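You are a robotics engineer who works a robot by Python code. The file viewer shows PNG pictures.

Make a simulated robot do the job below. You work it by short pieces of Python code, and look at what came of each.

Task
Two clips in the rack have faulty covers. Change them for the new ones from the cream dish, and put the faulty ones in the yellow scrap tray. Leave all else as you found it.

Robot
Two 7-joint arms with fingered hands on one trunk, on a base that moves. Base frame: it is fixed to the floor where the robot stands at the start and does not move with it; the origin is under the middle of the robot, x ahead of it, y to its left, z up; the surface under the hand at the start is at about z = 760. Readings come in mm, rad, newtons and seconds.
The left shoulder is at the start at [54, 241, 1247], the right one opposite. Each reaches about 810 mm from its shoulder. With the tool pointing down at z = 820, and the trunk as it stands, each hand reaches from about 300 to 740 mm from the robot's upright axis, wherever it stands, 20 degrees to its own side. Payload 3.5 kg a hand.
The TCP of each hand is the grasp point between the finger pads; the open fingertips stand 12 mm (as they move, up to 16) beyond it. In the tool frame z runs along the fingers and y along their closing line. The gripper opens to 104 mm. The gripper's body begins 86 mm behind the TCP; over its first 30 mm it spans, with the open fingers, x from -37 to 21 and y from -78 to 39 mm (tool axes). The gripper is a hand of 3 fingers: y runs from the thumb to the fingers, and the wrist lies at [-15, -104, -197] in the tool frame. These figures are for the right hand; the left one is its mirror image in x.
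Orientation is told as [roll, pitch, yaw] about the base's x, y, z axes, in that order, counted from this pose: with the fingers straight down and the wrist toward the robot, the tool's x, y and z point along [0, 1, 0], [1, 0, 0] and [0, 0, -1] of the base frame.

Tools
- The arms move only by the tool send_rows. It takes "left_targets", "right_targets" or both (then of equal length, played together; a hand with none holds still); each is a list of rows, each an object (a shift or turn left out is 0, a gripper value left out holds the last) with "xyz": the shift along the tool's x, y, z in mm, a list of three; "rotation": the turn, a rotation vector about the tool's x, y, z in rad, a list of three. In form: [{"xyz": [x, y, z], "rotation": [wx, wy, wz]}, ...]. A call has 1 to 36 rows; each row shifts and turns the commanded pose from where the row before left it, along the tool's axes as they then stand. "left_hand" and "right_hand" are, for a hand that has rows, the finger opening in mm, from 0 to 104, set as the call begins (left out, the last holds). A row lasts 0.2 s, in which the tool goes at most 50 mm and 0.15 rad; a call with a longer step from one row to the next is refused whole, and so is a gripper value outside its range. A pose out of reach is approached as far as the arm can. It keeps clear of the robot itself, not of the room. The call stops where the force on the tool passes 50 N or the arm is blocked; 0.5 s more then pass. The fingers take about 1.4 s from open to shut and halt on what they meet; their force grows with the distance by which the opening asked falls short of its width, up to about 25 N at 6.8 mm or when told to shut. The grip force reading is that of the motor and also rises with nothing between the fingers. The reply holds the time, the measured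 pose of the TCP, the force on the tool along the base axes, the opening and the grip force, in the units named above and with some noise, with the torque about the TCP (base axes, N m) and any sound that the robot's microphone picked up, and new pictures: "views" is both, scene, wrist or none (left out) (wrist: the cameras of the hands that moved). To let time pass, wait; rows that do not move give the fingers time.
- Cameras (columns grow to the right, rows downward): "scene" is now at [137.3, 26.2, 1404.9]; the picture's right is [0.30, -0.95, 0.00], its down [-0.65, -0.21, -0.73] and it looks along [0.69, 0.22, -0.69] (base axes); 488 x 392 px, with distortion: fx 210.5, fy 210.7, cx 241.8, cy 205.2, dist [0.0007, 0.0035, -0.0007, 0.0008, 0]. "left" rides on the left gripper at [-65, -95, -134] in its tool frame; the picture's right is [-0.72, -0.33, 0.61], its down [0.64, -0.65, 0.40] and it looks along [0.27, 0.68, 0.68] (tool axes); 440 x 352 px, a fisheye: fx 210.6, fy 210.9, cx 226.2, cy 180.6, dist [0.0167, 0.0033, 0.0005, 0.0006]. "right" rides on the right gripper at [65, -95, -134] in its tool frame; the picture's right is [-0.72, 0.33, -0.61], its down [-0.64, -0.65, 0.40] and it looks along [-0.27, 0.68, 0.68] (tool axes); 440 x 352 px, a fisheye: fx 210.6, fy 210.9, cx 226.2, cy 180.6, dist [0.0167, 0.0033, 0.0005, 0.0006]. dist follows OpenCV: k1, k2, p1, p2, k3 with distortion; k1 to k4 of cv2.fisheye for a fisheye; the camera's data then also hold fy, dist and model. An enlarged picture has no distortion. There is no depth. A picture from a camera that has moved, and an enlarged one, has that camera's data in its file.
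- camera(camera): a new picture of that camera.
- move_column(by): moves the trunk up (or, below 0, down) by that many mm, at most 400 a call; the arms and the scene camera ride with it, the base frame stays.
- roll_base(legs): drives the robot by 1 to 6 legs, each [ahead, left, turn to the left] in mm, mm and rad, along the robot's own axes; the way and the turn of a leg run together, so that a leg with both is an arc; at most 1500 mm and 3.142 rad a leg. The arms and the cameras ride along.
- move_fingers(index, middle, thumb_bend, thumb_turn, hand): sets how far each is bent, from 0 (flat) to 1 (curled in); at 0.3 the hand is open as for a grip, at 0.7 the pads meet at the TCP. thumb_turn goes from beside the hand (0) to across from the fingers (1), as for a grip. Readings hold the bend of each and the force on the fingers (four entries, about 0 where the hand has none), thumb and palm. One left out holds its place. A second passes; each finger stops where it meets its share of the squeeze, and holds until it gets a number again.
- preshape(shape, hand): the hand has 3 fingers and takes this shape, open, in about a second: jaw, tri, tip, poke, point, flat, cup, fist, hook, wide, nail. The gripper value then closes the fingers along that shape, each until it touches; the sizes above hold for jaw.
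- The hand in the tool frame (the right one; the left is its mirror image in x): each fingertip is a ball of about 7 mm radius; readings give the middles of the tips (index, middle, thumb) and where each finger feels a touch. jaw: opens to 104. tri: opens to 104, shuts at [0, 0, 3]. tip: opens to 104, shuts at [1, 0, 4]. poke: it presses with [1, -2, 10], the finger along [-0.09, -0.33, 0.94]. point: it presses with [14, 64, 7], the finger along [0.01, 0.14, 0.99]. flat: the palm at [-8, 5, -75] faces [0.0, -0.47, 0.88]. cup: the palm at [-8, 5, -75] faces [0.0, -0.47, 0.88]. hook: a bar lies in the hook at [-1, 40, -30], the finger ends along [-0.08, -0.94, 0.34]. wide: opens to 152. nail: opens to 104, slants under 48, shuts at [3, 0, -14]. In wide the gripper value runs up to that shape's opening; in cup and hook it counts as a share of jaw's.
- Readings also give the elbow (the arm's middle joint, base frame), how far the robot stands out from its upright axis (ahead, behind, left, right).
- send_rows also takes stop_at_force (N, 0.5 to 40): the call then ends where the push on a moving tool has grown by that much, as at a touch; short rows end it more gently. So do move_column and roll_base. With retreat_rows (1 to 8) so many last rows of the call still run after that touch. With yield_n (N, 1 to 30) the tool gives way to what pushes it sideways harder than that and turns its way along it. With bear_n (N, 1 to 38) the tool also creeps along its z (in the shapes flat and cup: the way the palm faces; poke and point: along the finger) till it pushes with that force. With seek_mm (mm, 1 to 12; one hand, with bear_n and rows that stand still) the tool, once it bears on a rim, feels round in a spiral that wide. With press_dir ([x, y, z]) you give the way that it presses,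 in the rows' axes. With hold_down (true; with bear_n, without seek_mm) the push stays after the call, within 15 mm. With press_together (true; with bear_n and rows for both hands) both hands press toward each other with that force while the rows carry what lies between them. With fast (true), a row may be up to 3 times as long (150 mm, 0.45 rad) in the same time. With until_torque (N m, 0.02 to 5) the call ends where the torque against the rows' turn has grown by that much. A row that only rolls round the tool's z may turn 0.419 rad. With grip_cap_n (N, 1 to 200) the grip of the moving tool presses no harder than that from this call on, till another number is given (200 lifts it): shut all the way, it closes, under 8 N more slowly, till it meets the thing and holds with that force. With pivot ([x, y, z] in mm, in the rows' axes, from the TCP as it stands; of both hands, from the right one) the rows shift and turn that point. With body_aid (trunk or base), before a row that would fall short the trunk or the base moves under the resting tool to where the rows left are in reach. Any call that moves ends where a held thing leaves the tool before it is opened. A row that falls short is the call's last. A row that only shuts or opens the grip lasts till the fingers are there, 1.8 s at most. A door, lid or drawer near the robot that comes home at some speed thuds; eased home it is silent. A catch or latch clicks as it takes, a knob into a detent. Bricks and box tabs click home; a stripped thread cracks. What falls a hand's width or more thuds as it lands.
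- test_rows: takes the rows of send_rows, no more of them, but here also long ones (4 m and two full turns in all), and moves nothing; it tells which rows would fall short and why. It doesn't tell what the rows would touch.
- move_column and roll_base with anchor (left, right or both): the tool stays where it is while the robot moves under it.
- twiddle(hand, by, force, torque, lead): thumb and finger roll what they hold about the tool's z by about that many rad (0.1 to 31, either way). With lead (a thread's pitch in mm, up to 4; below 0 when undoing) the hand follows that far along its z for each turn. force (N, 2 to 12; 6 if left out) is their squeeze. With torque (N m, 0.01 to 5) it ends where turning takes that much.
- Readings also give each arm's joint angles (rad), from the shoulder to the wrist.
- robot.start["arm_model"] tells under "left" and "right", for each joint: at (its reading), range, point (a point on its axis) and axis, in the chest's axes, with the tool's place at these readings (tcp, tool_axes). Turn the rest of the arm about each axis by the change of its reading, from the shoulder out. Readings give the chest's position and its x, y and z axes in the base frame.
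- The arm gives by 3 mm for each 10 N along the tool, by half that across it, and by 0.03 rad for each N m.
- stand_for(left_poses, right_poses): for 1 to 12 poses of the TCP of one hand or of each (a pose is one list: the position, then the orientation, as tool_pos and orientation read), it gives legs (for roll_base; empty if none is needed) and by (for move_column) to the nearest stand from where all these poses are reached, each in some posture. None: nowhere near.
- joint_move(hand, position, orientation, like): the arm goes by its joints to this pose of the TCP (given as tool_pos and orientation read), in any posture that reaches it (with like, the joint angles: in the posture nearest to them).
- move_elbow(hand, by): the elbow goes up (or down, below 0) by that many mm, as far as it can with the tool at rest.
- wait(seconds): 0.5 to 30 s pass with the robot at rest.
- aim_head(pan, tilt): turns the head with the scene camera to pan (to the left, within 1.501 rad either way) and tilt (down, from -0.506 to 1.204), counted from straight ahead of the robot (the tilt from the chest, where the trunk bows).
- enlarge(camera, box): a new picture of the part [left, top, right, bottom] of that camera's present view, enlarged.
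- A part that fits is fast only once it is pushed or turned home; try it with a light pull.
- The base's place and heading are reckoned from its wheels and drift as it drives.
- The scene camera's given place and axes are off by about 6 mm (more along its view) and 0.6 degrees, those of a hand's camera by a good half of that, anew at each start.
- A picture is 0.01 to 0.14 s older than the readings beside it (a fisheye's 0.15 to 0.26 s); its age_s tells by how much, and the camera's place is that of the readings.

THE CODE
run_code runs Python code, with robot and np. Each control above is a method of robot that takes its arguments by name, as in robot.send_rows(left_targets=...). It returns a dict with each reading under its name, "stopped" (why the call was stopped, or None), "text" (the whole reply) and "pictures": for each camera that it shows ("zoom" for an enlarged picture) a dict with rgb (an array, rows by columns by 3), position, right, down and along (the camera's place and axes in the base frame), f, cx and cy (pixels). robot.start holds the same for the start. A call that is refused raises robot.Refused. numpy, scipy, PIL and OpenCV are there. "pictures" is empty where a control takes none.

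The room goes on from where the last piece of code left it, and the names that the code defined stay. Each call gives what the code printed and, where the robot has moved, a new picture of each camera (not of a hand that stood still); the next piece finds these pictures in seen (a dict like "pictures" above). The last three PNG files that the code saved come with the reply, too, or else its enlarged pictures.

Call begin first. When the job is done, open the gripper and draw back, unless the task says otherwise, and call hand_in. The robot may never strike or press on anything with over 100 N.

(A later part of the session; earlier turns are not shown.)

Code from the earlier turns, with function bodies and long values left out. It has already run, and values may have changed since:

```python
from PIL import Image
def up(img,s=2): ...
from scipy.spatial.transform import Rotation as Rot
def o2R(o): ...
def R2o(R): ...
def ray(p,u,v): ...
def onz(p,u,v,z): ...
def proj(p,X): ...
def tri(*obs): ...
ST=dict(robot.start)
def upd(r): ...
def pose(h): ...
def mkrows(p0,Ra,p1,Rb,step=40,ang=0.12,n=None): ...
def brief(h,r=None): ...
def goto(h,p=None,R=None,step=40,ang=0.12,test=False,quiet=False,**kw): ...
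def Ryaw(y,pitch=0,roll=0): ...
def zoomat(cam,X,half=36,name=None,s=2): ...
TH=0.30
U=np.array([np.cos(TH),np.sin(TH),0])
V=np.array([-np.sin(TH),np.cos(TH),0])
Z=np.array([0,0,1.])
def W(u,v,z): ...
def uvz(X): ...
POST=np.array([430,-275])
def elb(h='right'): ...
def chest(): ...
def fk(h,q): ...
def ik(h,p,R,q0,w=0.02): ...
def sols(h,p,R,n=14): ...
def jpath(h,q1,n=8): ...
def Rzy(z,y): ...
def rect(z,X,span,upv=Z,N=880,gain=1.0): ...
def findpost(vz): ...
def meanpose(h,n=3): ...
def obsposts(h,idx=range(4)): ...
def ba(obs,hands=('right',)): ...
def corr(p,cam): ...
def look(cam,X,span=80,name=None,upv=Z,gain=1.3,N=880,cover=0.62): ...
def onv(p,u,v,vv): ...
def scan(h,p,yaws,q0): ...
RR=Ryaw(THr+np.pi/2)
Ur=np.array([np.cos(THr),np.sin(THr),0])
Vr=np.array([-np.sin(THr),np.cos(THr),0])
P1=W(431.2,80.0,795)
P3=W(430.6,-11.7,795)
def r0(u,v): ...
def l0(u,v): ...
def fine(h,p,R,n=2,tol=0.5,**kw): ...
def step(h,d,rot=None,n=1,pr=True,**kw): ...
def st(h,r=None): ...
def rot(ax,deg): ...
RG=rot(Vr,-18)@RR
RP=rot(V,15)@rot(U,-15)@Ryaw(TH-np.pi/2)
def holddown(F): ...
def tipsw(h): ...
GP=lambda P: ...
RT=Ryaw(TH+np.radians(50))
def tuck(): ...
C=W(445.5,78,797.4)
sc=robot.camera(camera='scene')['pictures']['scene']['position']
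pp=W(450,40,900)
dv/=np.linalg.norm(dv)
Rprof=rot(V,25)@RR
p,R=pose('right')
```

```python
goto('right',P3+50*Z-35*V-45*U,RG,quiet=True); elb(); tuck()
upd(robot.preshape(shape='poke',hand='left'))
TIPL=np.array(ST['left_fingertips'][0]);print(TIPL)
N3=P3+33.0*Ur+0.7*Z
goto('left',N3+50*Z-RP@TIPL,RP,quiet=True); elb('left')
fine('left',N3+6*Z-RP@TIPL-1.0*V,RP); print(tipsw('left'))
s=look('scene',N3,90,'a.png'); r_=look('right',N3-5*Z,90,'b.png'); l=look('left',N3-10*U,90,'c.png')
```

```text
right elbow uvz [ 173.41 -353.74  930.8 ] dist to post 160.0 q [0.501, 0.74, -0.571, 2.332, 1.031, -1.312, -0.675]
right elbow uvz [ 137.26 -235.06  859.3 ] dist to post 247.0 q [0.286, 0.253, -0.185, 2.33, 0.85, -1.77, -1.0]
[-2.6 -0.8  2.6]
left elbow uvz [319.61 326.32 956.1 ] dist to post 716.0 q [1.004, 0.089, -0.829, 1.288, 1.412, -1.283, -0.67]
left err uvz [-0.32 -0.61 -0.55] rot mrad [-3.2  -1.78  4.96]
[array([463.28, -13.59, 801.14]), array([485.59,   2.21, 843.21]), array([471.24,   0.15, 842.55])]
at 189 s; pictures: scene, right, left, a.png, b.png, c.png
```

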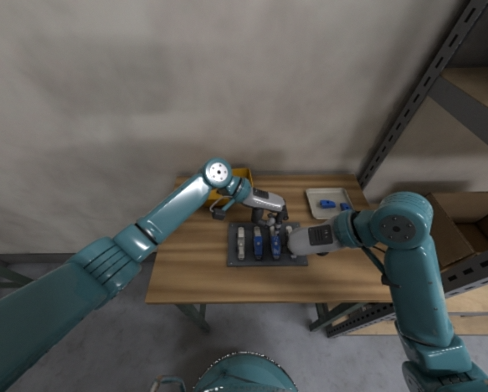

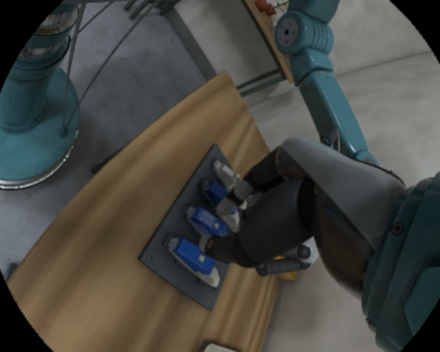

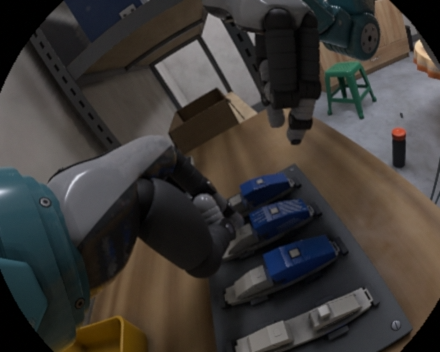

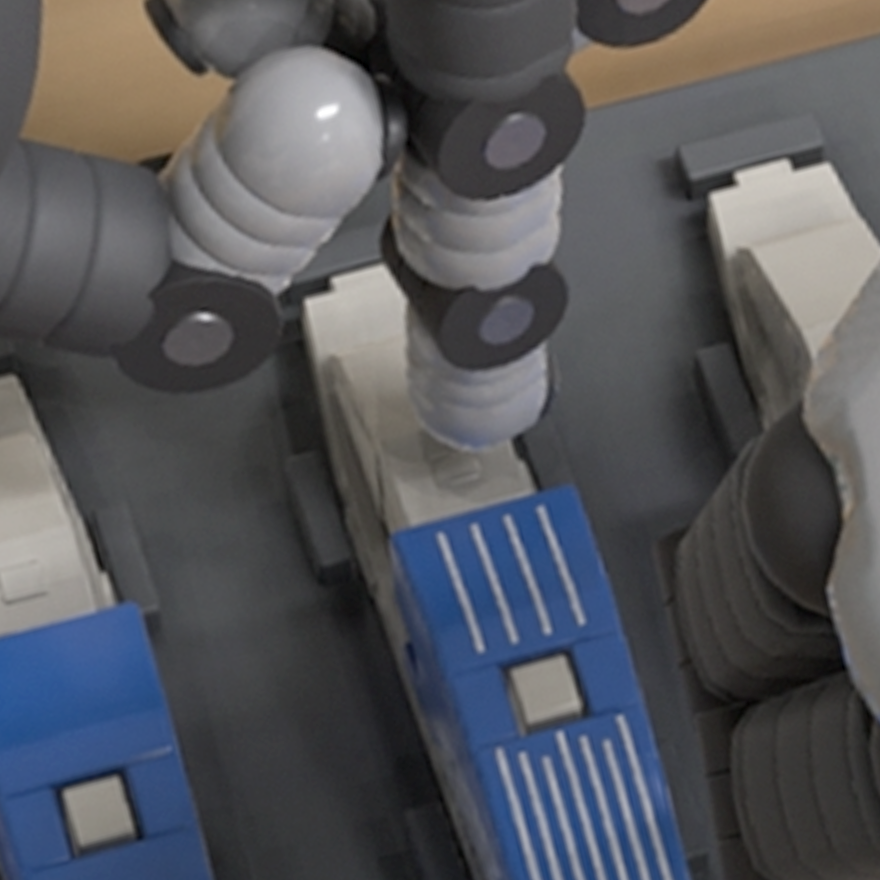

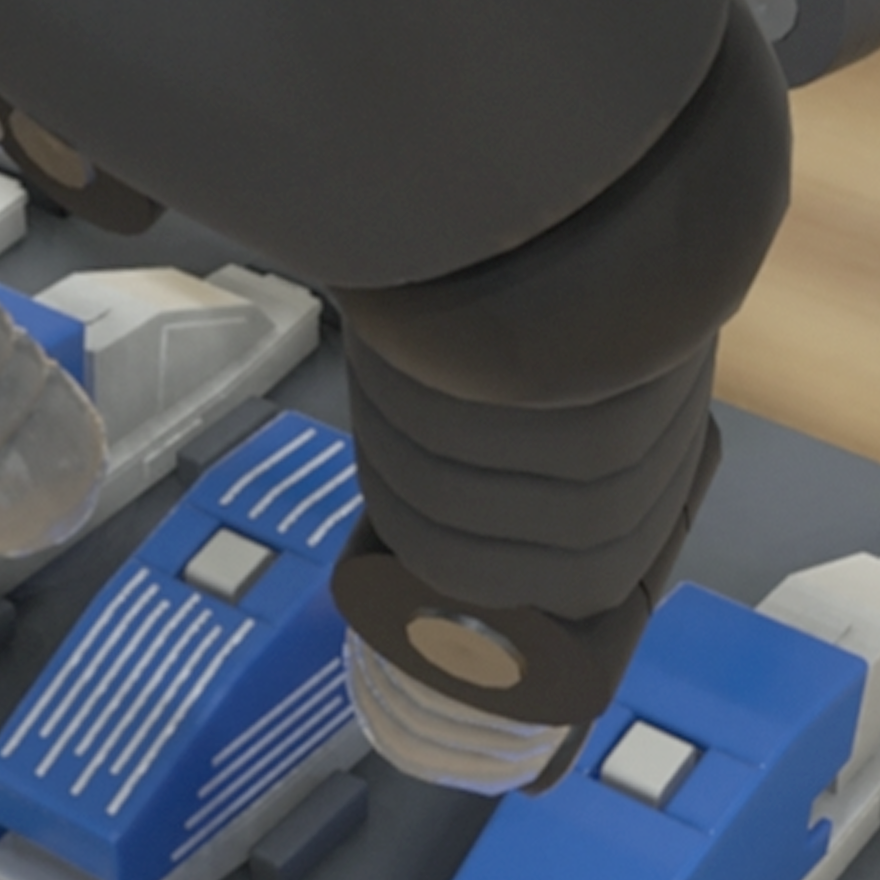

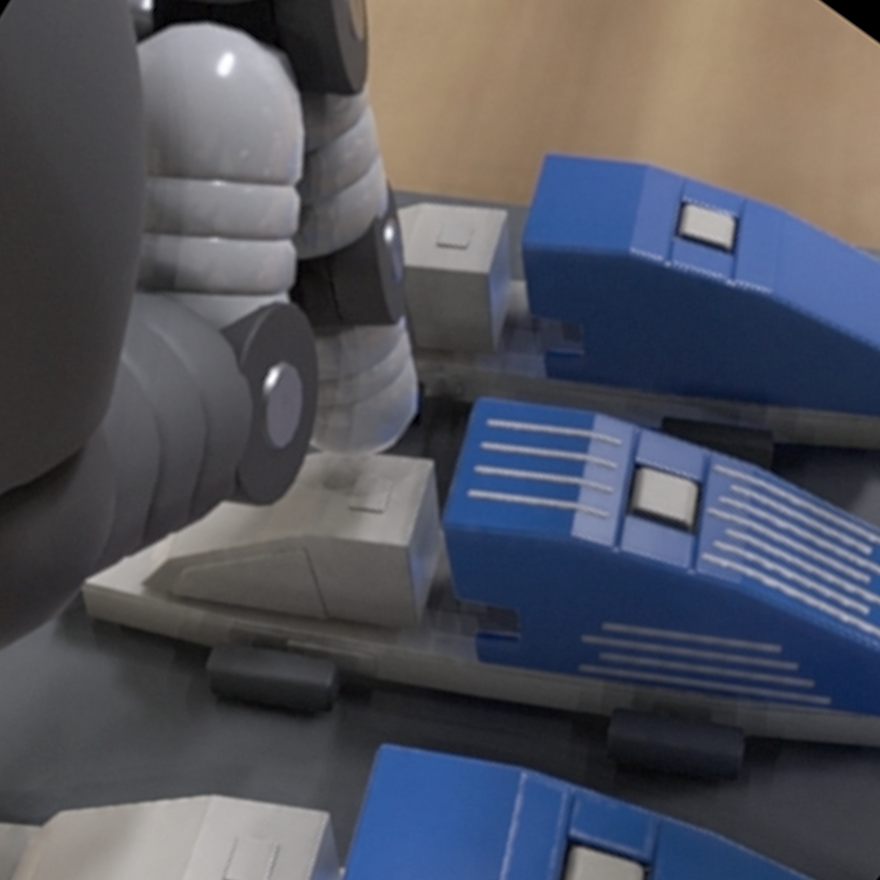

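```python
step('left',2.4*V-1.5*U-1*Z,n=2)
GT=lambda P: P-3.5*Ur+0.2*Vr-9.5*Z-RG@np.array([0,0,3.7])
goto('right',GT(P3)+35*Z-15*U,RG,right_hand=26,quiet=True)
fine('right',GT(P3)+19*Z,RG,n=3); print(tipsw('right'),tipsw('left'))
s=look('scene',P3+5*U,100,'a.png'); r_=look('right',P3,80,'b.png'); l=look('left',N3-10*U,90,'c.png')
```

```text
left uvz [465.17 -10.85 800.4 ] rpy [-0.267, -0.256, -1.497] Fuvz [-0.43 -0.39  0.5 ] T [-0.   -0.01  0.01] w 0.0 g 0.0 ff [0.0, 0.1, 0.0, 0.1, 0.0, 0.0] stop None
right err uvz [-0.24 -0.69 -0.72] rot mrad [ 9.97 -2.93 -2.81]
[array([427.79,   8.06, 803.79]), array([419.42, -16.66, 854.88]), array([426.34, -33.23, 804.21])] [array([462.06, -10.8 , 798.53]), array([484.27,   5.  , 840.65]), array([469.93,   2.93, 839.96])]
at 192 s; pictures: scene, right, a.png, b.png, c.png
```

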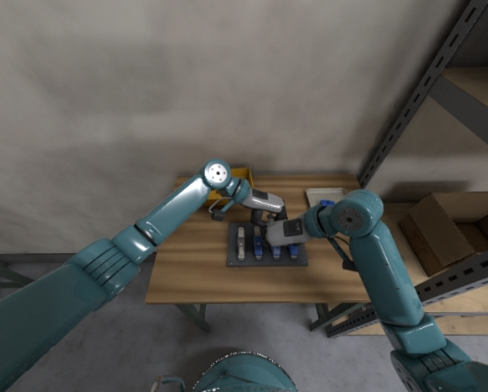

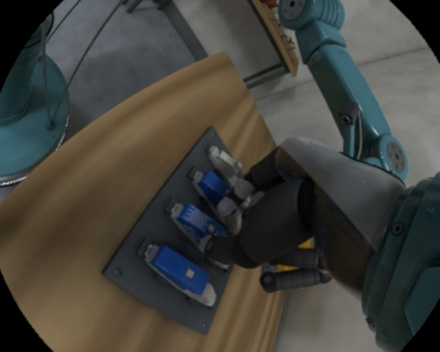

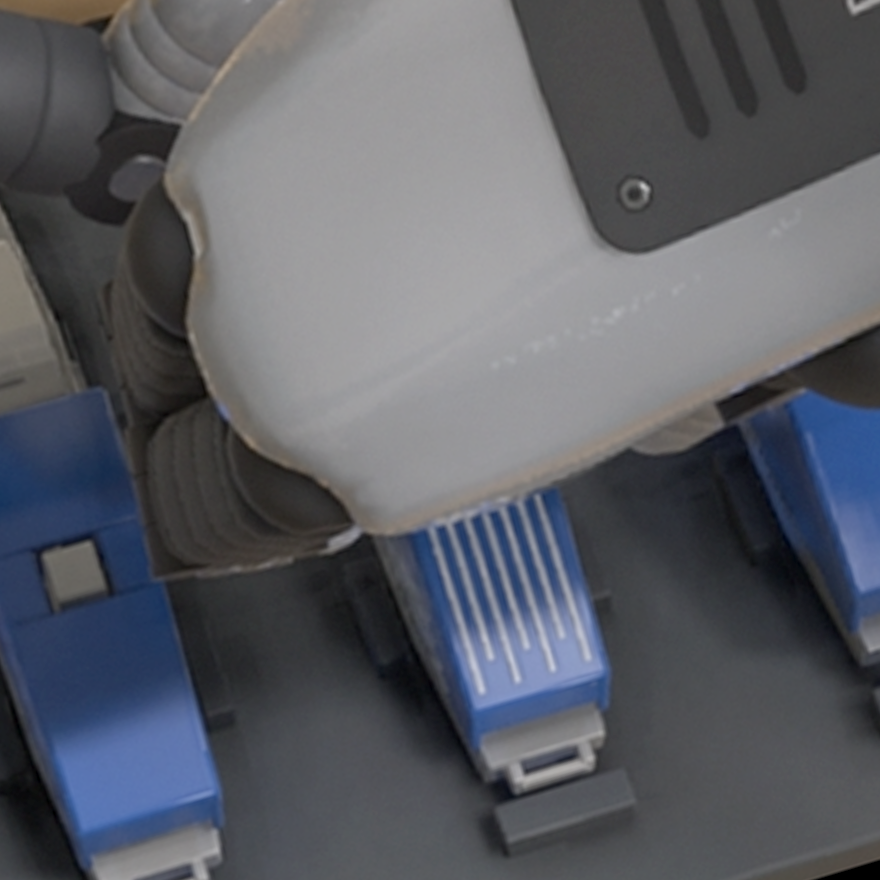

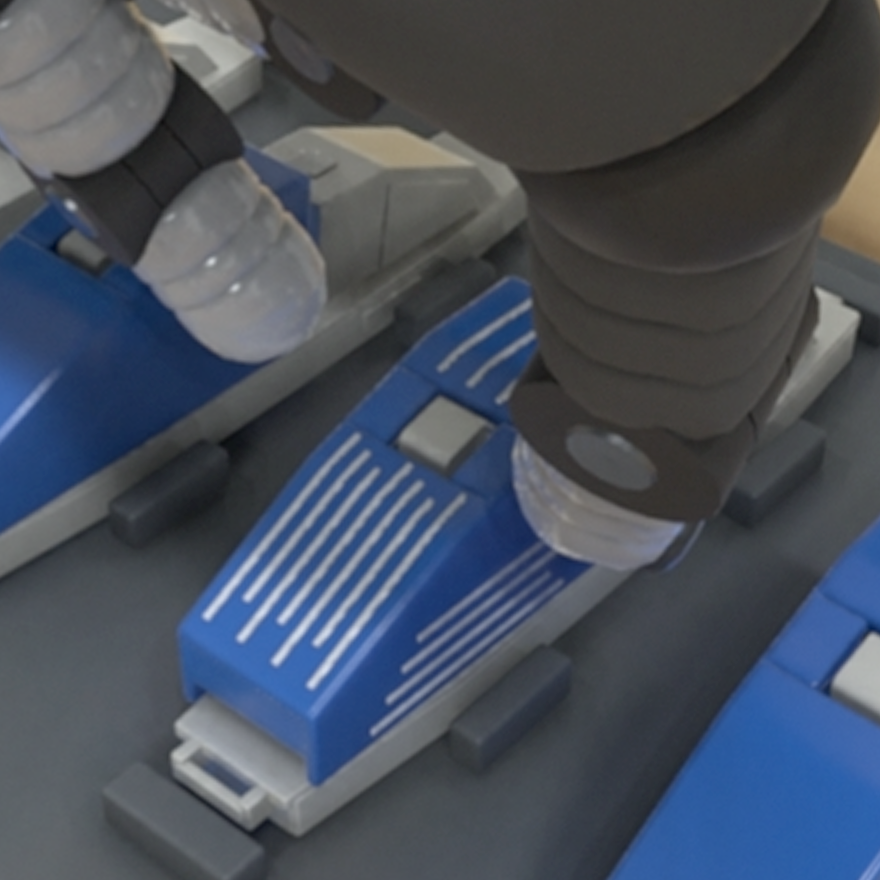

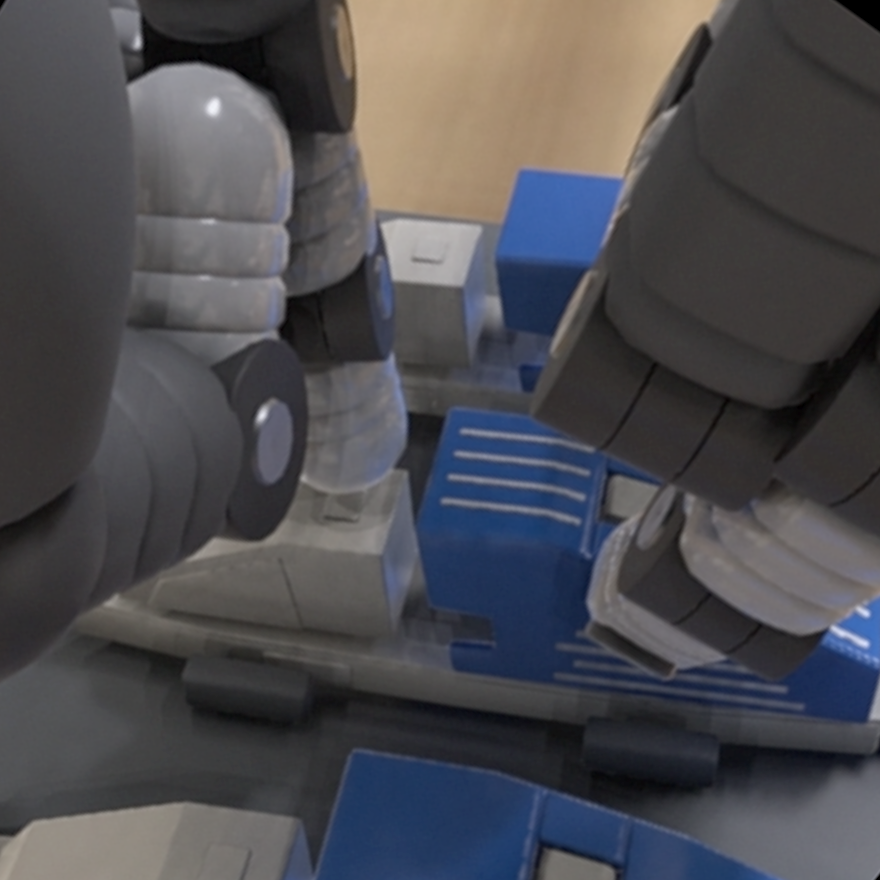

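```python
print('post seen',uvz(onz(r_,445,430,795)),uvz(P3))
step('right',-9*Z+0.5*V,n=3,stop_at_force=3)
p,_=pose('right')
step('right',GT(P3)-p,n=4,stop_at_force=3); print(tipsw('right'))
r=step('left',-5*Z,n=6,stop_at_force=2.0)
r=step('right',[0,0,0],n=8,right_hand=0,grip_cap_n=22); print(tipsw('right'))
G3p,G3R=pose('right')
r=holddown(16)
r=step('right',4.5*Z,n=5,stop_at_force=20); st('left')
popped='pop' in str(r.get('heard',''))
print('popped',popped)
if popped:
    step('left',14*Z+2*U,n=3)
r_=look('right',P3,80,'b.png'); l=look('left',N3-15*U,100,'c.png')
```

```text
post seen [431.97 -11.2  795.  ] [430.6 -11.7 795. ]
right uvz [426.95 -13.26 799.  ] rpy [-0.317, -0.008, 1.56] Fuvz [-0.13 -0.07  1.  ] T [ 0.   -0.02 -0.01] w 23.8 g 0.0 ff [0.0, 0.1, 0.0, 0.0, 0.0, 0.0] stop None
right uvz [426.06 -10.06 789.2 ] rpy [-0.317, -0.008, 1.56] Fuvz [-0.68  0.84  0.4 ] T [-0.02 -0.    0.  ] w 23.8 g 0.0 ff [0.0, 0.0, 0.1, 0.1, 0.0, 0.1] stop None
[array([428.12,  10.15, 785.65]), array([419.75, -14.47, 836.79]), array([426.67, -31.14, 786.15])]
left uvz [465.71 -12.48 796.8 ] rpy [-0.267, -0.255, -1.5] Fuvz [0.12 0.38 1.3 ] T [-0.02  0.04 -0.05] w 0.0 g 0.0 ff [1.9, 0.0, 0.0, 0.0, 0.0, 0.1] stop None
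    left_touch [[2.9, 2.5, 9.8], None, None]
right uvz [425.78 -10.29 789.3 ] rpy [-0.317, -0.008, 1.56] Fuvz [-0.2  -0.98 -0.1 ] T [ 0.02 -0.05  0.  ] w 10.8 g 22.1 ff [21.0, 0.0, 0.0, 0.0, 21.4, 0.0] stop None
    left_touch [[-0.7, -1.3, 9.3], None, None]
    right_touch [[0.7, 10.4, 4.1], None, [-0.1, -8.2, 3.0]]
[array([425.59,   3.05, 785.3 ]), array([416.14, -13.94, 846.43]), array([426.19, -23.27, 786.22])]
left uvz [464.69 -13.74 794.2 ] rpy [-0.269, -0.267, -1.499] Fuvz [-0.23 -1.08 16.7 ] T [-0.01  0.09  0.02] w 0.0 g 0.0 ff [16.2, 0.0, 0.0, 0.1, 0.0, 0.0] stop None
    left_touch [[-1.6, -2.5, 6.0], None, None]
    right_touch [[0.9, 9.4, 4.7], None, [-0.3, -7.9, 2.7]]
[[-1.5, -1.1, 2.5], [8.2, -3.8, -46.3], [-5.5, -3.0, -41.6]]
right uvz [424.42 -10.6  793.8 ] rpy [-0.317, -0.008, 1.56] Fuvz [0.05 0.51 0.2 ] T [ 0.02 -0.04 -0.01] w 10.5 g 22.4 ff [22.5, 0.1, 0.0, 0.0, 22.6, 0.0] stop None
    left_touch [[-1.3, -0.3, 6.6], None, None]
    right_touch [[0.0, 10.2, 4.0], None, [-0.6, -7.8, 3.2]]
    heard pop
left uvz [465.41 -11.76 794.6 ] rpy [-0.268, -0.267, -1.501] Fuvz [ 0.    1.36 16.7 ] T [-0.03  0.04  0.02] w 0.0 g 0.2 ff [16.1, 0.0, 0.1, 0.1, 0.0, 0.0] stop None
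popped True
left uvz [467.   -10.69 798.4 ] rpy [-0.276, -0.258, -1.499] Fuvz [-0.52 -0.68 -0.4 ] T [-0.    0.03 -0.03] w 0.0 g 0.0 ff [0.0, 0.0, 0.1, 0.1, 0.0, 0.0] stop None
    right_touch [[-1.2, 10.2, 4.6], None, [-0.3, -8.1, 2.7]]
at 204 s; pictures: scene, right, b.png, c.png
```

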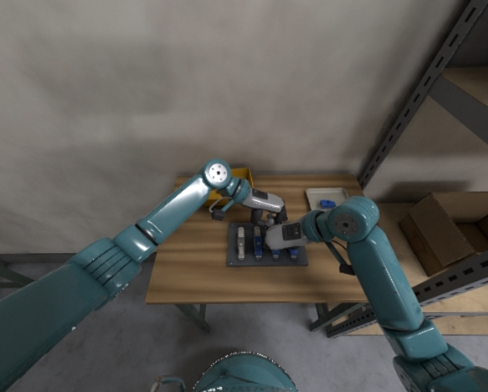

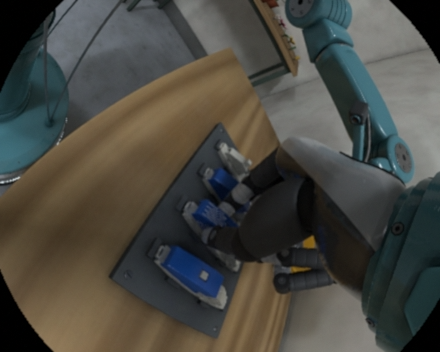

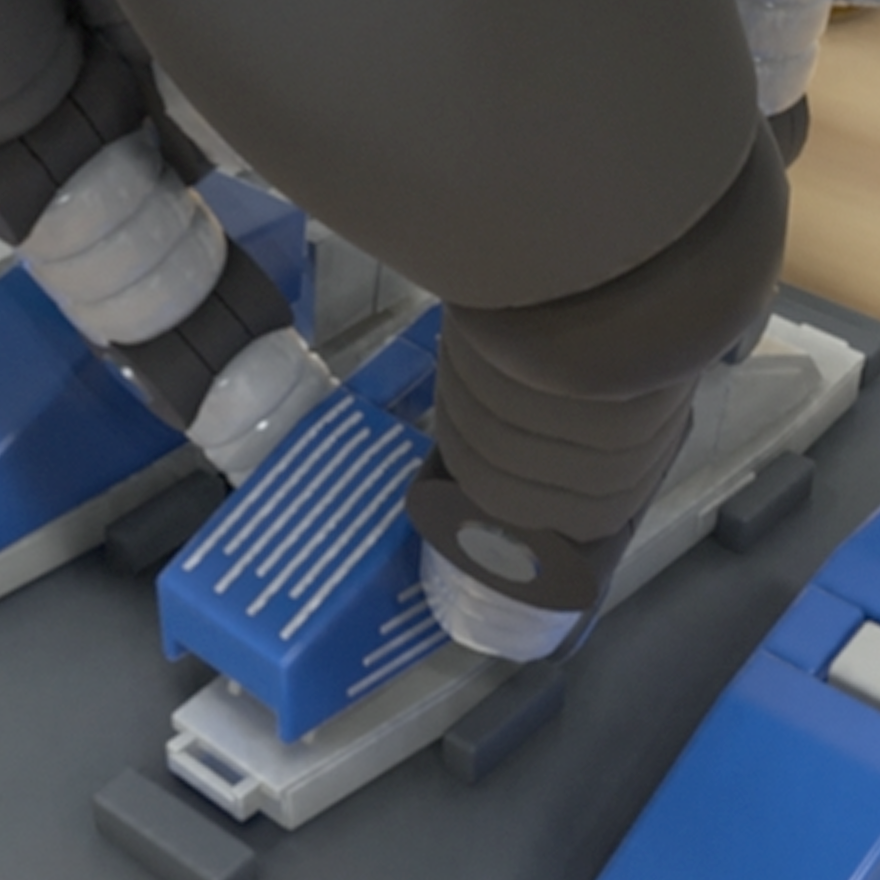

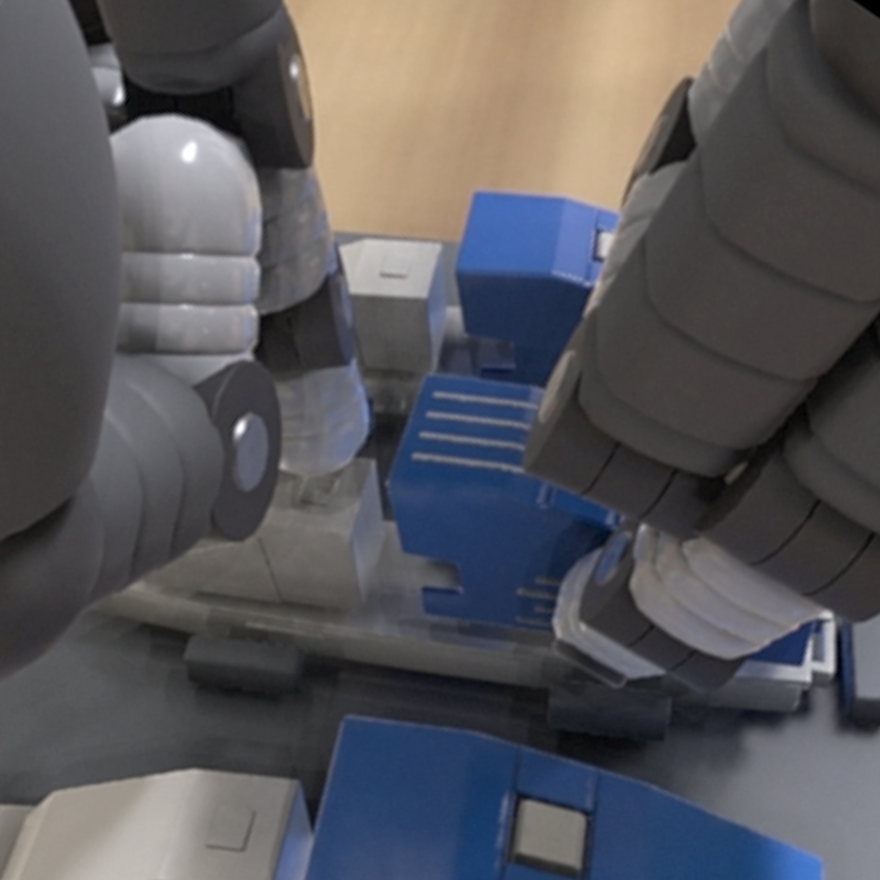

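```python
r=step('right',8*Z+0.7*U,n=4,stop_at_force=3)
r_=look('right',P3,80,'a.png')
r=step('right',18*Z,n=6,stop_at_force=3)
r=step('right',22*Z-18*U,n=3)
step('left',25*Z+3*U,n=3)
step('left',35*Z+60*V,n=3)
r_=look('right',P3-10*Z,100,'b.png'); l=look('left',P3+10*U-10*Z,120,'c.png')
```

```text
right uvz [425.86 -11.04 800.2 ] rpy [-0.317, -0.008, 1.56] Fuvz [ 0.77 -0.55 -0.1 ] T [ 0.01 -0.01 -0.01] w 10.5 g 22.0 ff [22.3, 0.0, 0.0, 0.1, 22.2, 0.1] stop None
    right_touch [[0.2, 9.7, 3.7], None, [0.1, -8.2, 2.6]]
right uvz [425.35 -10.99 819.8 ] rpy [-0.317, -0.008, 1.56] Fuvz [ 0.48 -0.15 -0.1 ] T [0.04 0.04 0.01] w 9.5 g 22.0 ff [21.3, 0.0, 0.0, 0.1, 21.2, 0.0] stop None
    right_touch [[1.4, 9.5, 4.0], None, [0.8, -10.1, 3.1]]
right uvz [407.06 -10.57 840.4 ] rpy [-0.319, -0.008, 1.559] Fuvz [-0.04  0.22  1.  ] T [-0.01  0.   -0.03] w 9.4 g 21.4 ff [21.1, 0.1, 0.0, 0.1, 21.0, 0.0] stop None
    right_touch [[1.0, 10.2, 3.6], None, [1.4, -8.9, 4.6]]
left uvz [470.2 -12.2 824.9] rpy [-0.276, -0.256, -1.497] Fuvz [ 0.04 -0.22  0.2 ] T [0.02 0.02 0.  ] w 0.0 g 0.1 ff [0.0, 0.0, 0.1, 0.1, 0.1, 0.0] stop None
    right_touch [[-0.1, 9.9, 4.1], None, [0.7, -8.2, 3.7]]
left uvz [469.58  46.72 859.  ] rpy [-0.276, -0.256, -1.497] Fuvz [0.39 0.93 0.6 ] T [0.01 0.05 0.05] w 0.0 g 0.0 ff [0.0, 0.0, 0.0, 0.1, 0.0, 0.0] stop None
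    right_touch [[0.1, 9.1, 4.1], None, [0.3, -8.9, 3.1]]
at 210 s; pictures: scene, right, left, a.png, b.png, c.png
```

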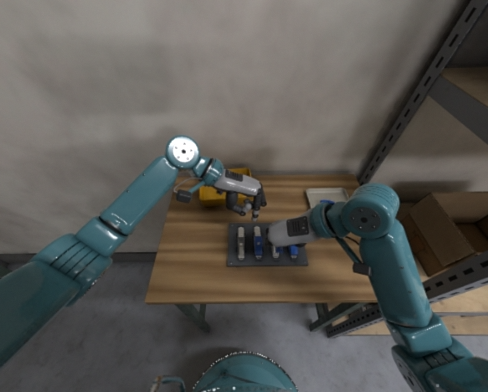

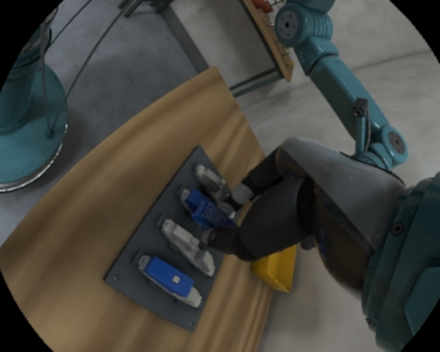

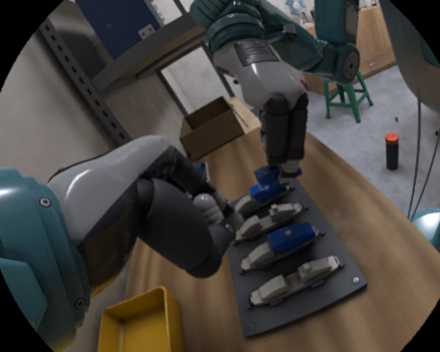

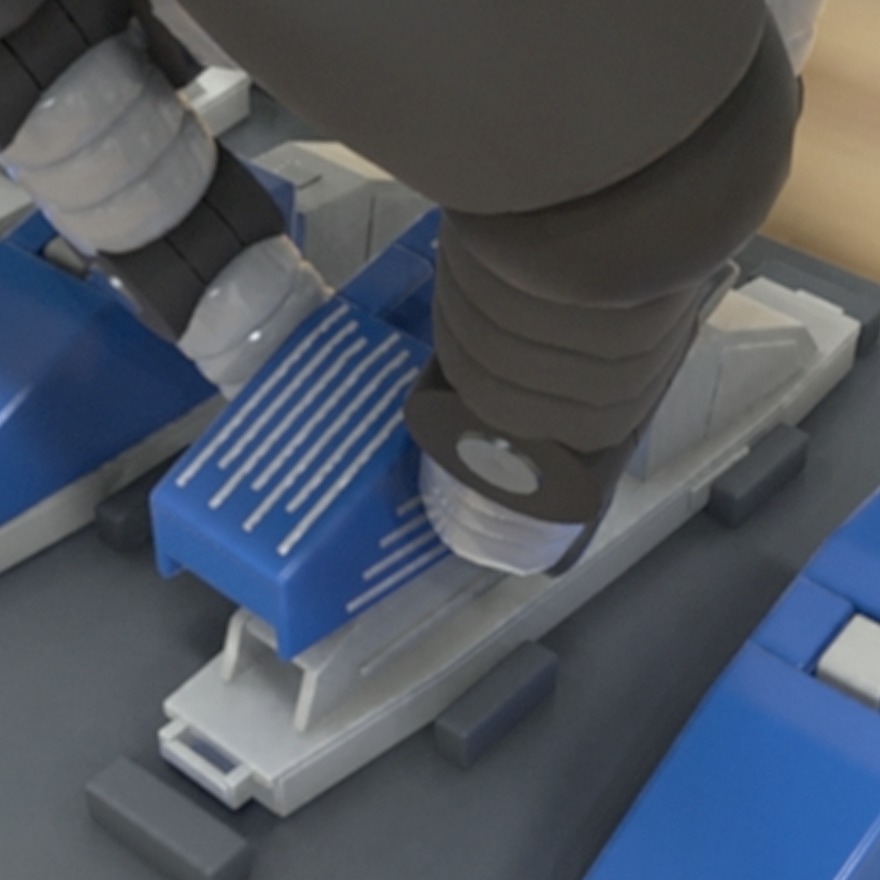

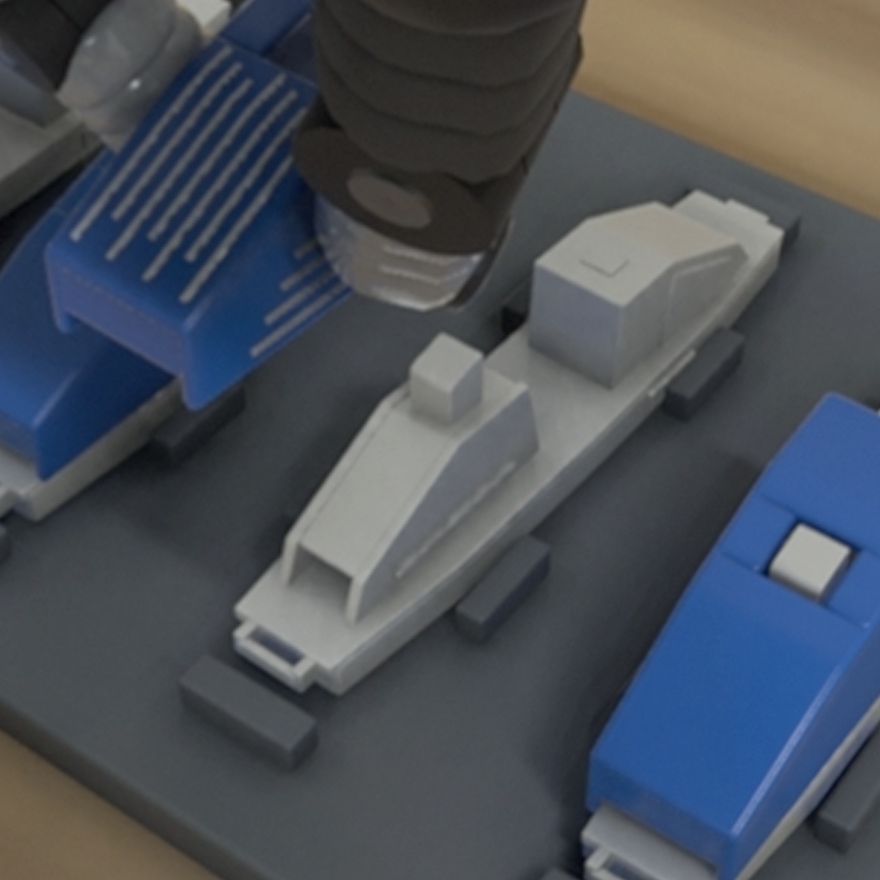

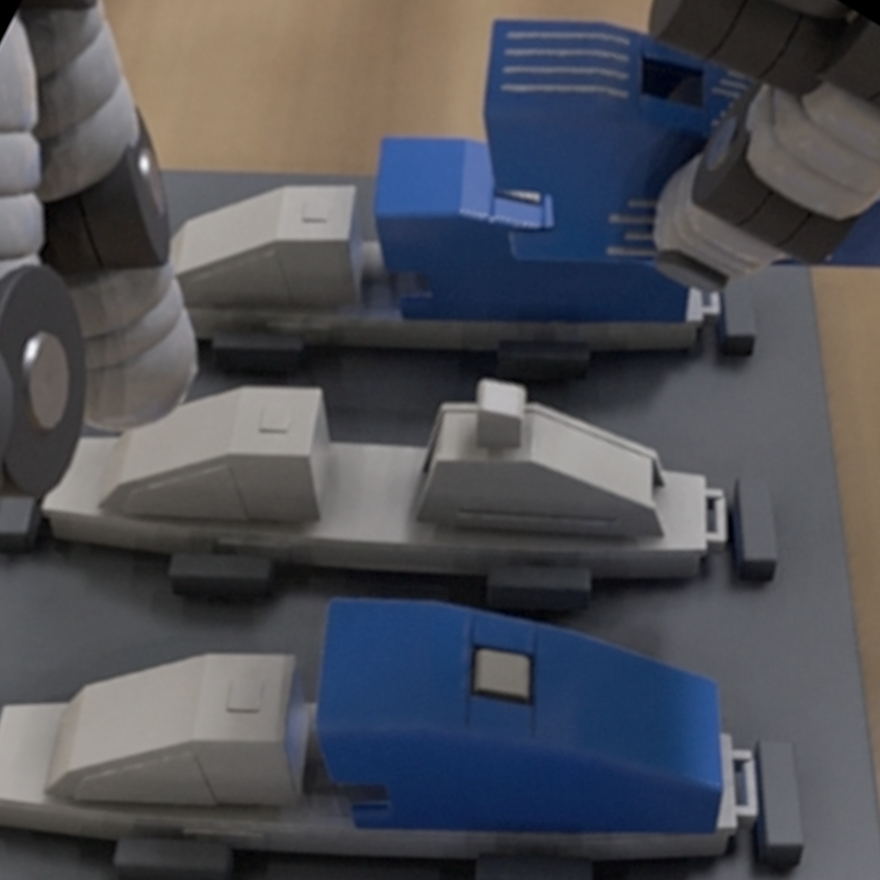

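```python
goto('left',W(450,290,900),RP,quiet=True)
goto('right',W(500,10,870),Ryaw(TH+np.radians(70))@rot([0,1,0],-18),quiet=True); elb()
RT2=RT@rot([0,1,0],-20)
goto('right',W(655,95,850),RT2); elb()
r_=look('right',W(655,110,775),170,'a.png')
step('right',-50*Z,n=5,stop_at_force=2.5)
r=step('right',-22*Z,n=11,stop_at_force=2)
r=step('right',[0,0,0],n=6,right_hand=30)
r=step('right',65*Z,n=4)
r_=look('right',W(655,110,775),170,'b.png')
```

```text
right elbow uvz [ 242.78 -208.67  898.5 ] dist to post 201.0 q [0.686, 0.199, -0.494, 1.995, 0.602, -1.6, -0.572]
right pos [597.0, 281.2, 849.3] ori [-0.35, 0.0, 1.176] F [-0.1, -0.3, -0.7] T [0.03, -0.01, -0.01] w 9.4 g 22.0 ff [21.6, 0.0, 0.1, 0.1, 21.6, 0.1] | stop: None
right elbow uvz [ 335.74 -131.49  985.3 ] dist to post 258.0 q [1.129, -0.038, -0.815, 1.122, 0.417, -1.152, -0.215]
right uvz [654.6   92.59 800.  ] rpy [-0.352, -0.002, 0.869] Fuvz [-0.31  1.04 -0.7 ] T [ 0.01 -0.01 -0.03] w 9.4 g 21.8 ff [21.6, 0.0, 0.0, 0.0, 21.6, 0.0] stop None
    right_touch [[-0.4, 10.4, 4.9], None, [-0.9, -8.0, 3.2]]
right uvz [653.77  92.95 777.7 ] rpy [-0.352, -0.002, 0.869] Fuvz [-0.43 -0.39  0.4 ] T [-0.01 -0.01  0.03] w 9.4 g 21.8 ff [21.6, 0.0, 0.1, 0.0, 21.6, 0.1] stop None
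    right_touch [[-0.5, 10.3, 4.3], None, [-1.6, -8.3, 2.6]]
right uvz [653.77  92.95 777.6 ] rpy [-0.352, -0.002, 0.869] Fuvz [ 0.55 -0.59 -0.3 ] T [ 0.02  0.   -0.01] w 28.6 g 0.1 ff [0.0, 0.1, 0.0, 0.1, 0.1, 0.1] stop None
right uvz [653.97  93.62 841.4 ] rpy [-0.352, -0.002, 0.869] Fuvz [ 0.23 -0.28  0.1 ] T [0.02 0.   0.02] w 28.6 g 0.0 ff [0.0, 0.1, 0.0, 0.1, 0.1, 0.0] stop None
at 224 s; pictures: scene, right, left, a.png, b.png
```

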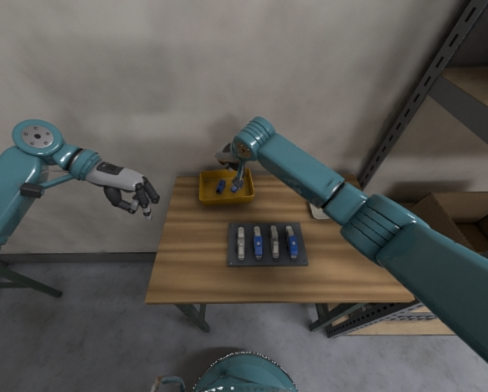

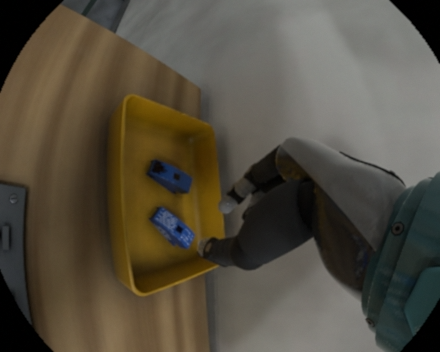

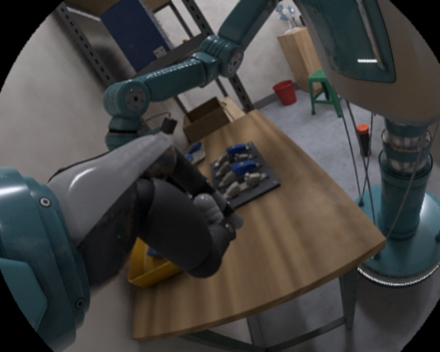

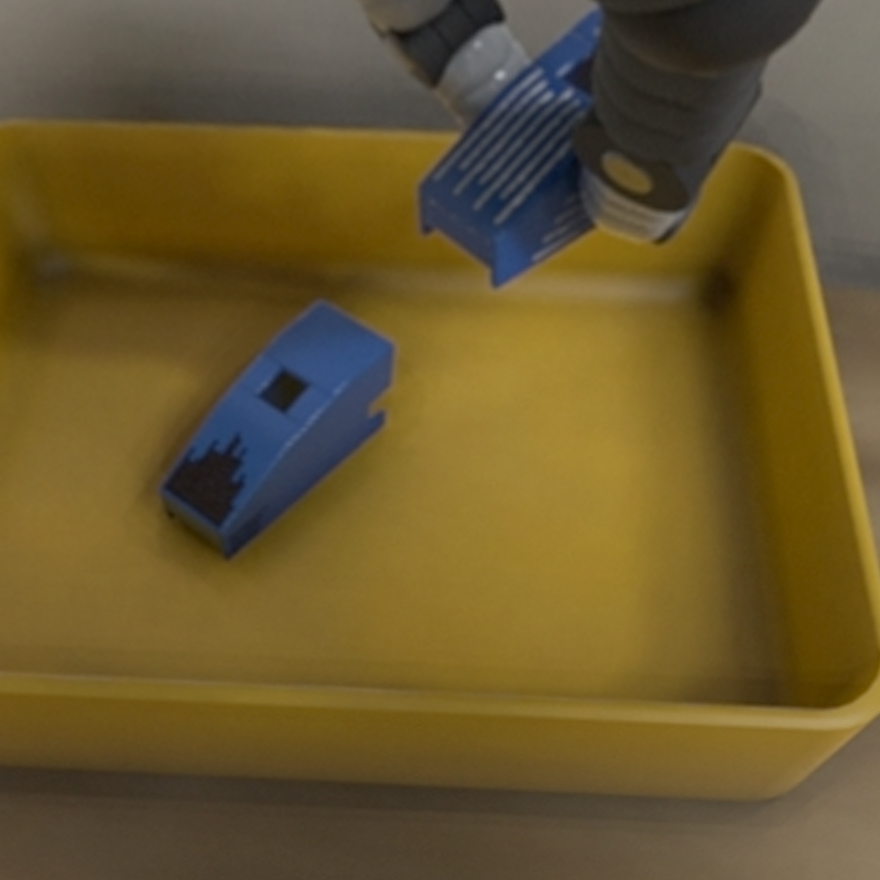

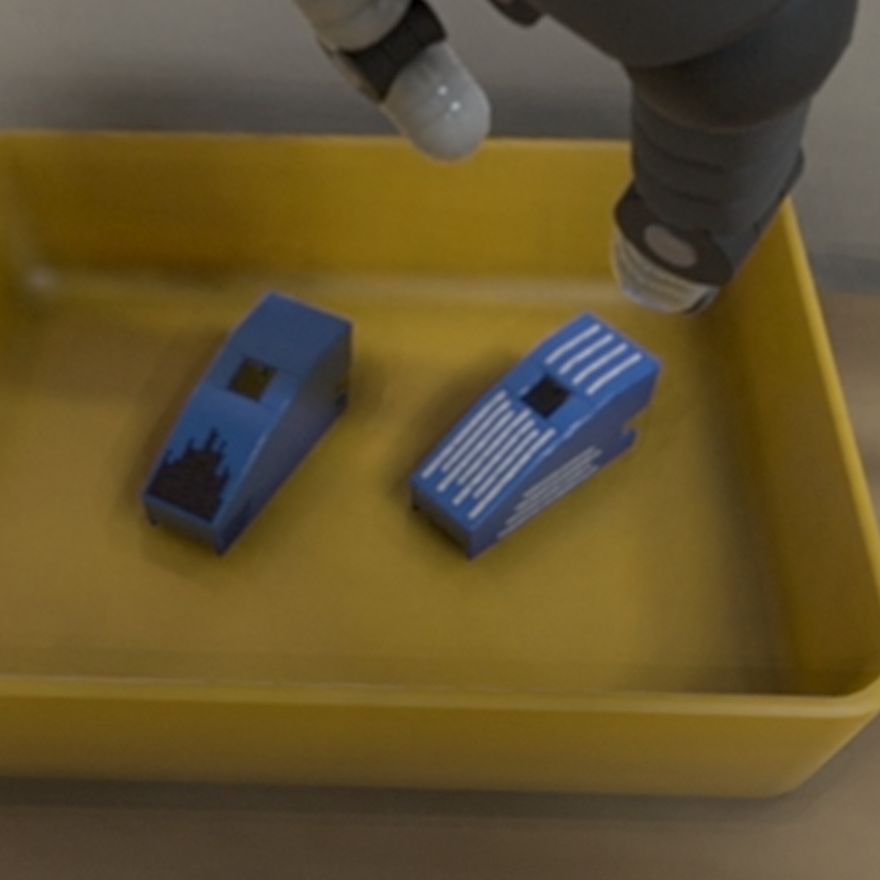

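```python
def safe_goto(p,R,maxd=70,maxa=0.45,**kw):
    p0,Ra=pose('right');p=np.array(p,float)
    rv=Rot.from_matrix(Ra.T@R).as_rotvec()
    n=int(max(1,np.ceil(np.linalg.norm(p-p0)/maxd),np.ceil(np.linalg.norm(rv)/maxa)))
    for i in range(1,n+1):
        r=goto('right',p0+(p-p0)*i/n,Ra@Rot.from_rotvec(rv*i/n).as_matrix(),quiet=True,**kw)
        if r['stopped']: print('STOP',r['stopped']); break
        e=np.array(ST['right_elbow'])
        if np.linalg.norm(e[:2]-POST)<170:
            upd(robot.move_elbow(hand='right',by=-60))
            if np.linalg.norm(np.array(ST['right_elbow'])[:2]-POST)<120: print('ELBOW NEAR POST'); break
    st('right'); elb()
safe_goto(W(620,-240,845),Ryaw(TH))
cA=W(572,-186,778);cB=W(552,-238,778)
dA1=look('right',cA,80,None,upv=U); dB1=look('right',cB,80,None,upv=U); dD1=look('right',W(575,-205,775),150,'c.png',upv=U)
Image.fromarray(dA1['rgb']).save('a.png');Image.fromarray(dB1['rgb']).save('b.png')
```

```text
right uvz [ 620.96 -239.5   845.8 ] rpy [-0.005, -0.003, 0.007] Fuvz [ 0.25  0.13 -0.1 ] T [0.   0.   0.04] w 28.4 g 0.1 ff [0.0, 0.0, 0.0, 0.0, 0.0, 0.0] stop None
right elbow uvz [ 263.09 -245.2   918.2 ] dist to post 159.0 q [0.766, 0.276, -0.012, 1.534, 0.281, -1.471, -0.014]
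at 231 s; pictures: scene, right, c.png, a.png, b.png
```

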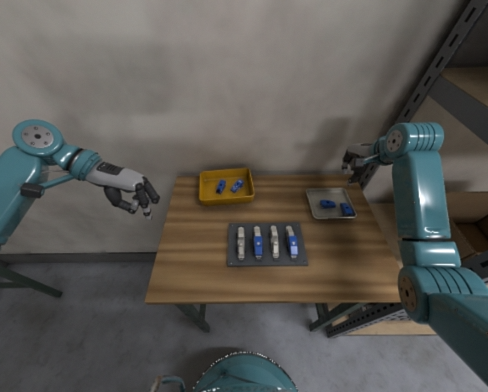

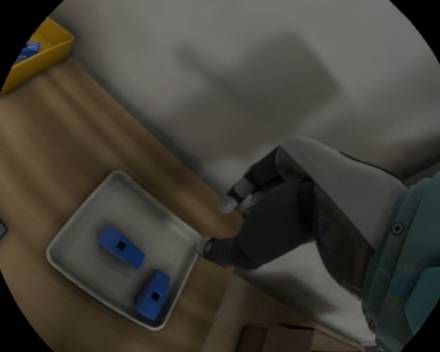

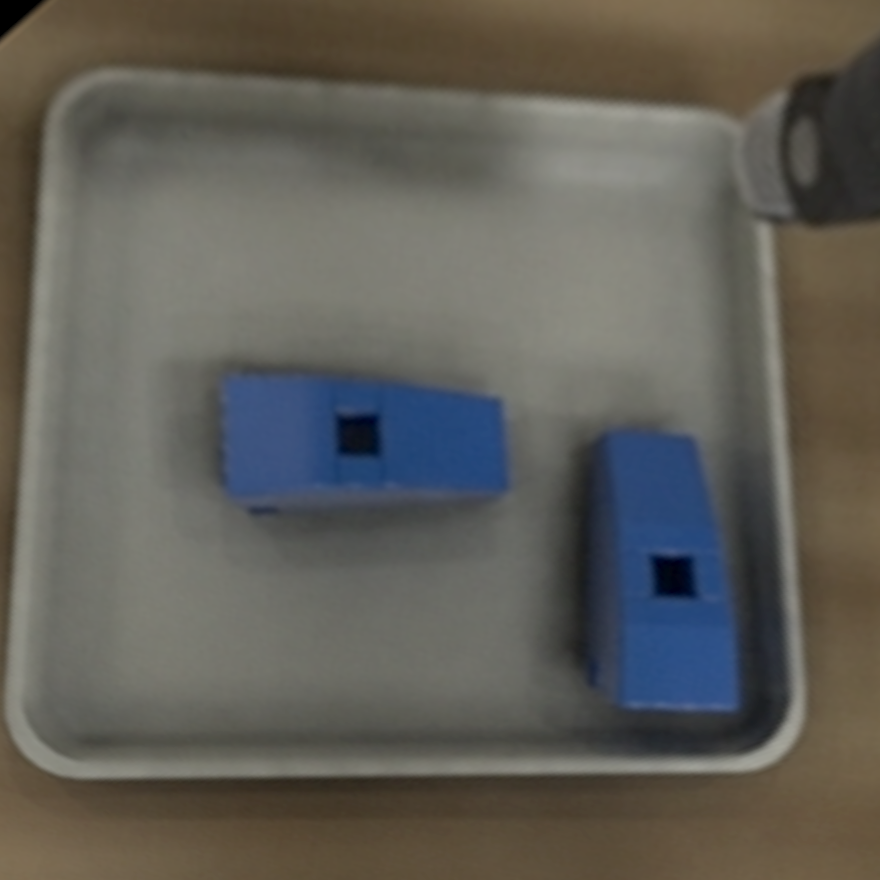

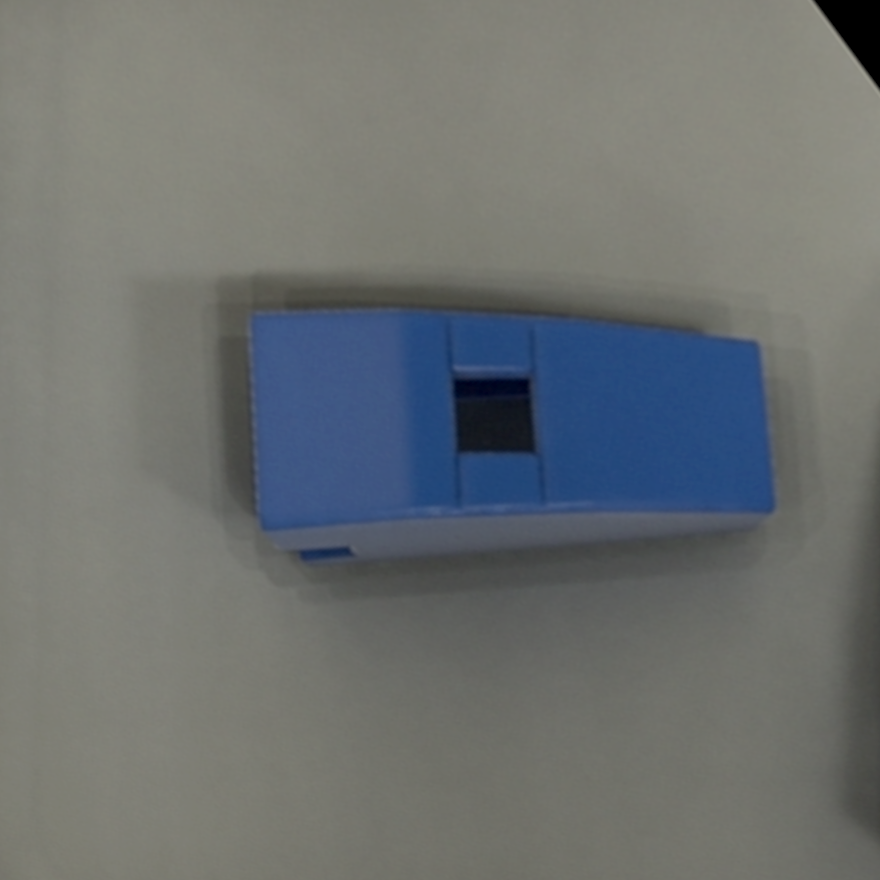

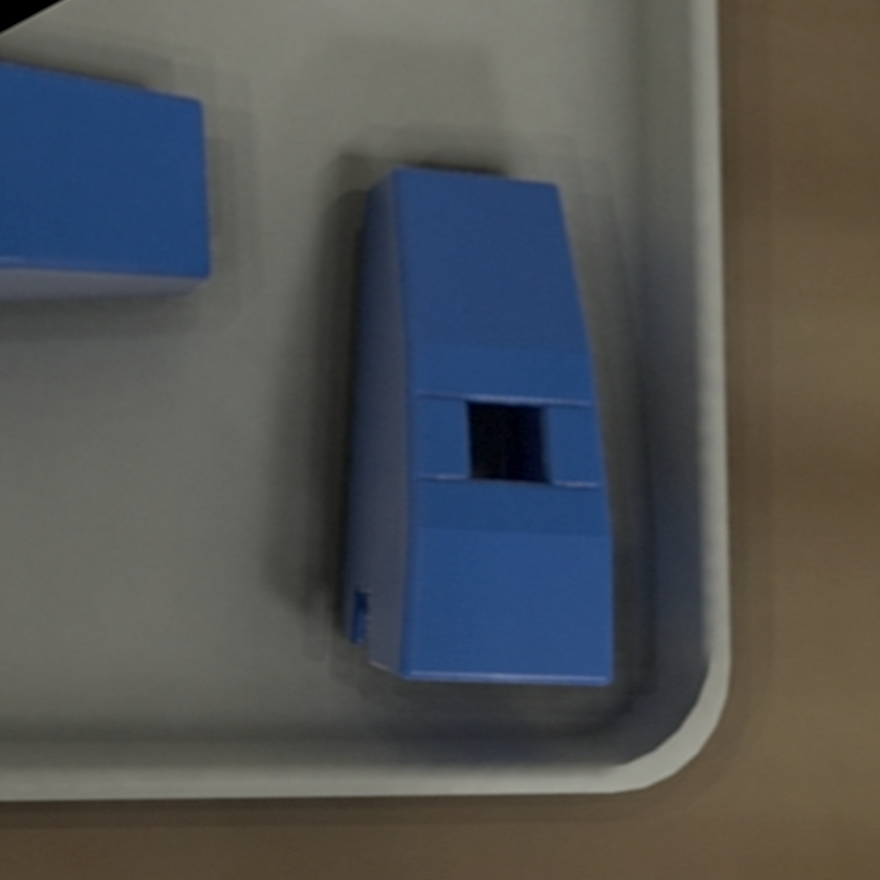

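```python
safe_goto(W(600,-170,850),Ryaw(TH+np.radians(50)))
dA2=look('right',cA,80,'a.png',upv=U); dB2=look('right',cB,80,'b.png',upv=U); dD2=look('right',W(575,-205,775),150,'c.png',upv=U)
```

```text
right uvz [ 600.24 -169.77  851.6 ] rpy [-0.002, 0.006, 0.875] Fuvz [-0.23  0.6  -1.2 ] T [ 0.02 -0.02  0.02] w 28.4 g 0.0 ff [0.1, 0.0, 0.0, 0.0, 0.1, 0.0] stop None
right elbow uvz [ 290.35 -233.22  939.  ] dist to post 161.0 q [0.876, 0.241, 0.003, 1.368, 0.71, -1.648, -0.792]
at 235 s; pictures: scene, right, a.png, b.png, c.png
```

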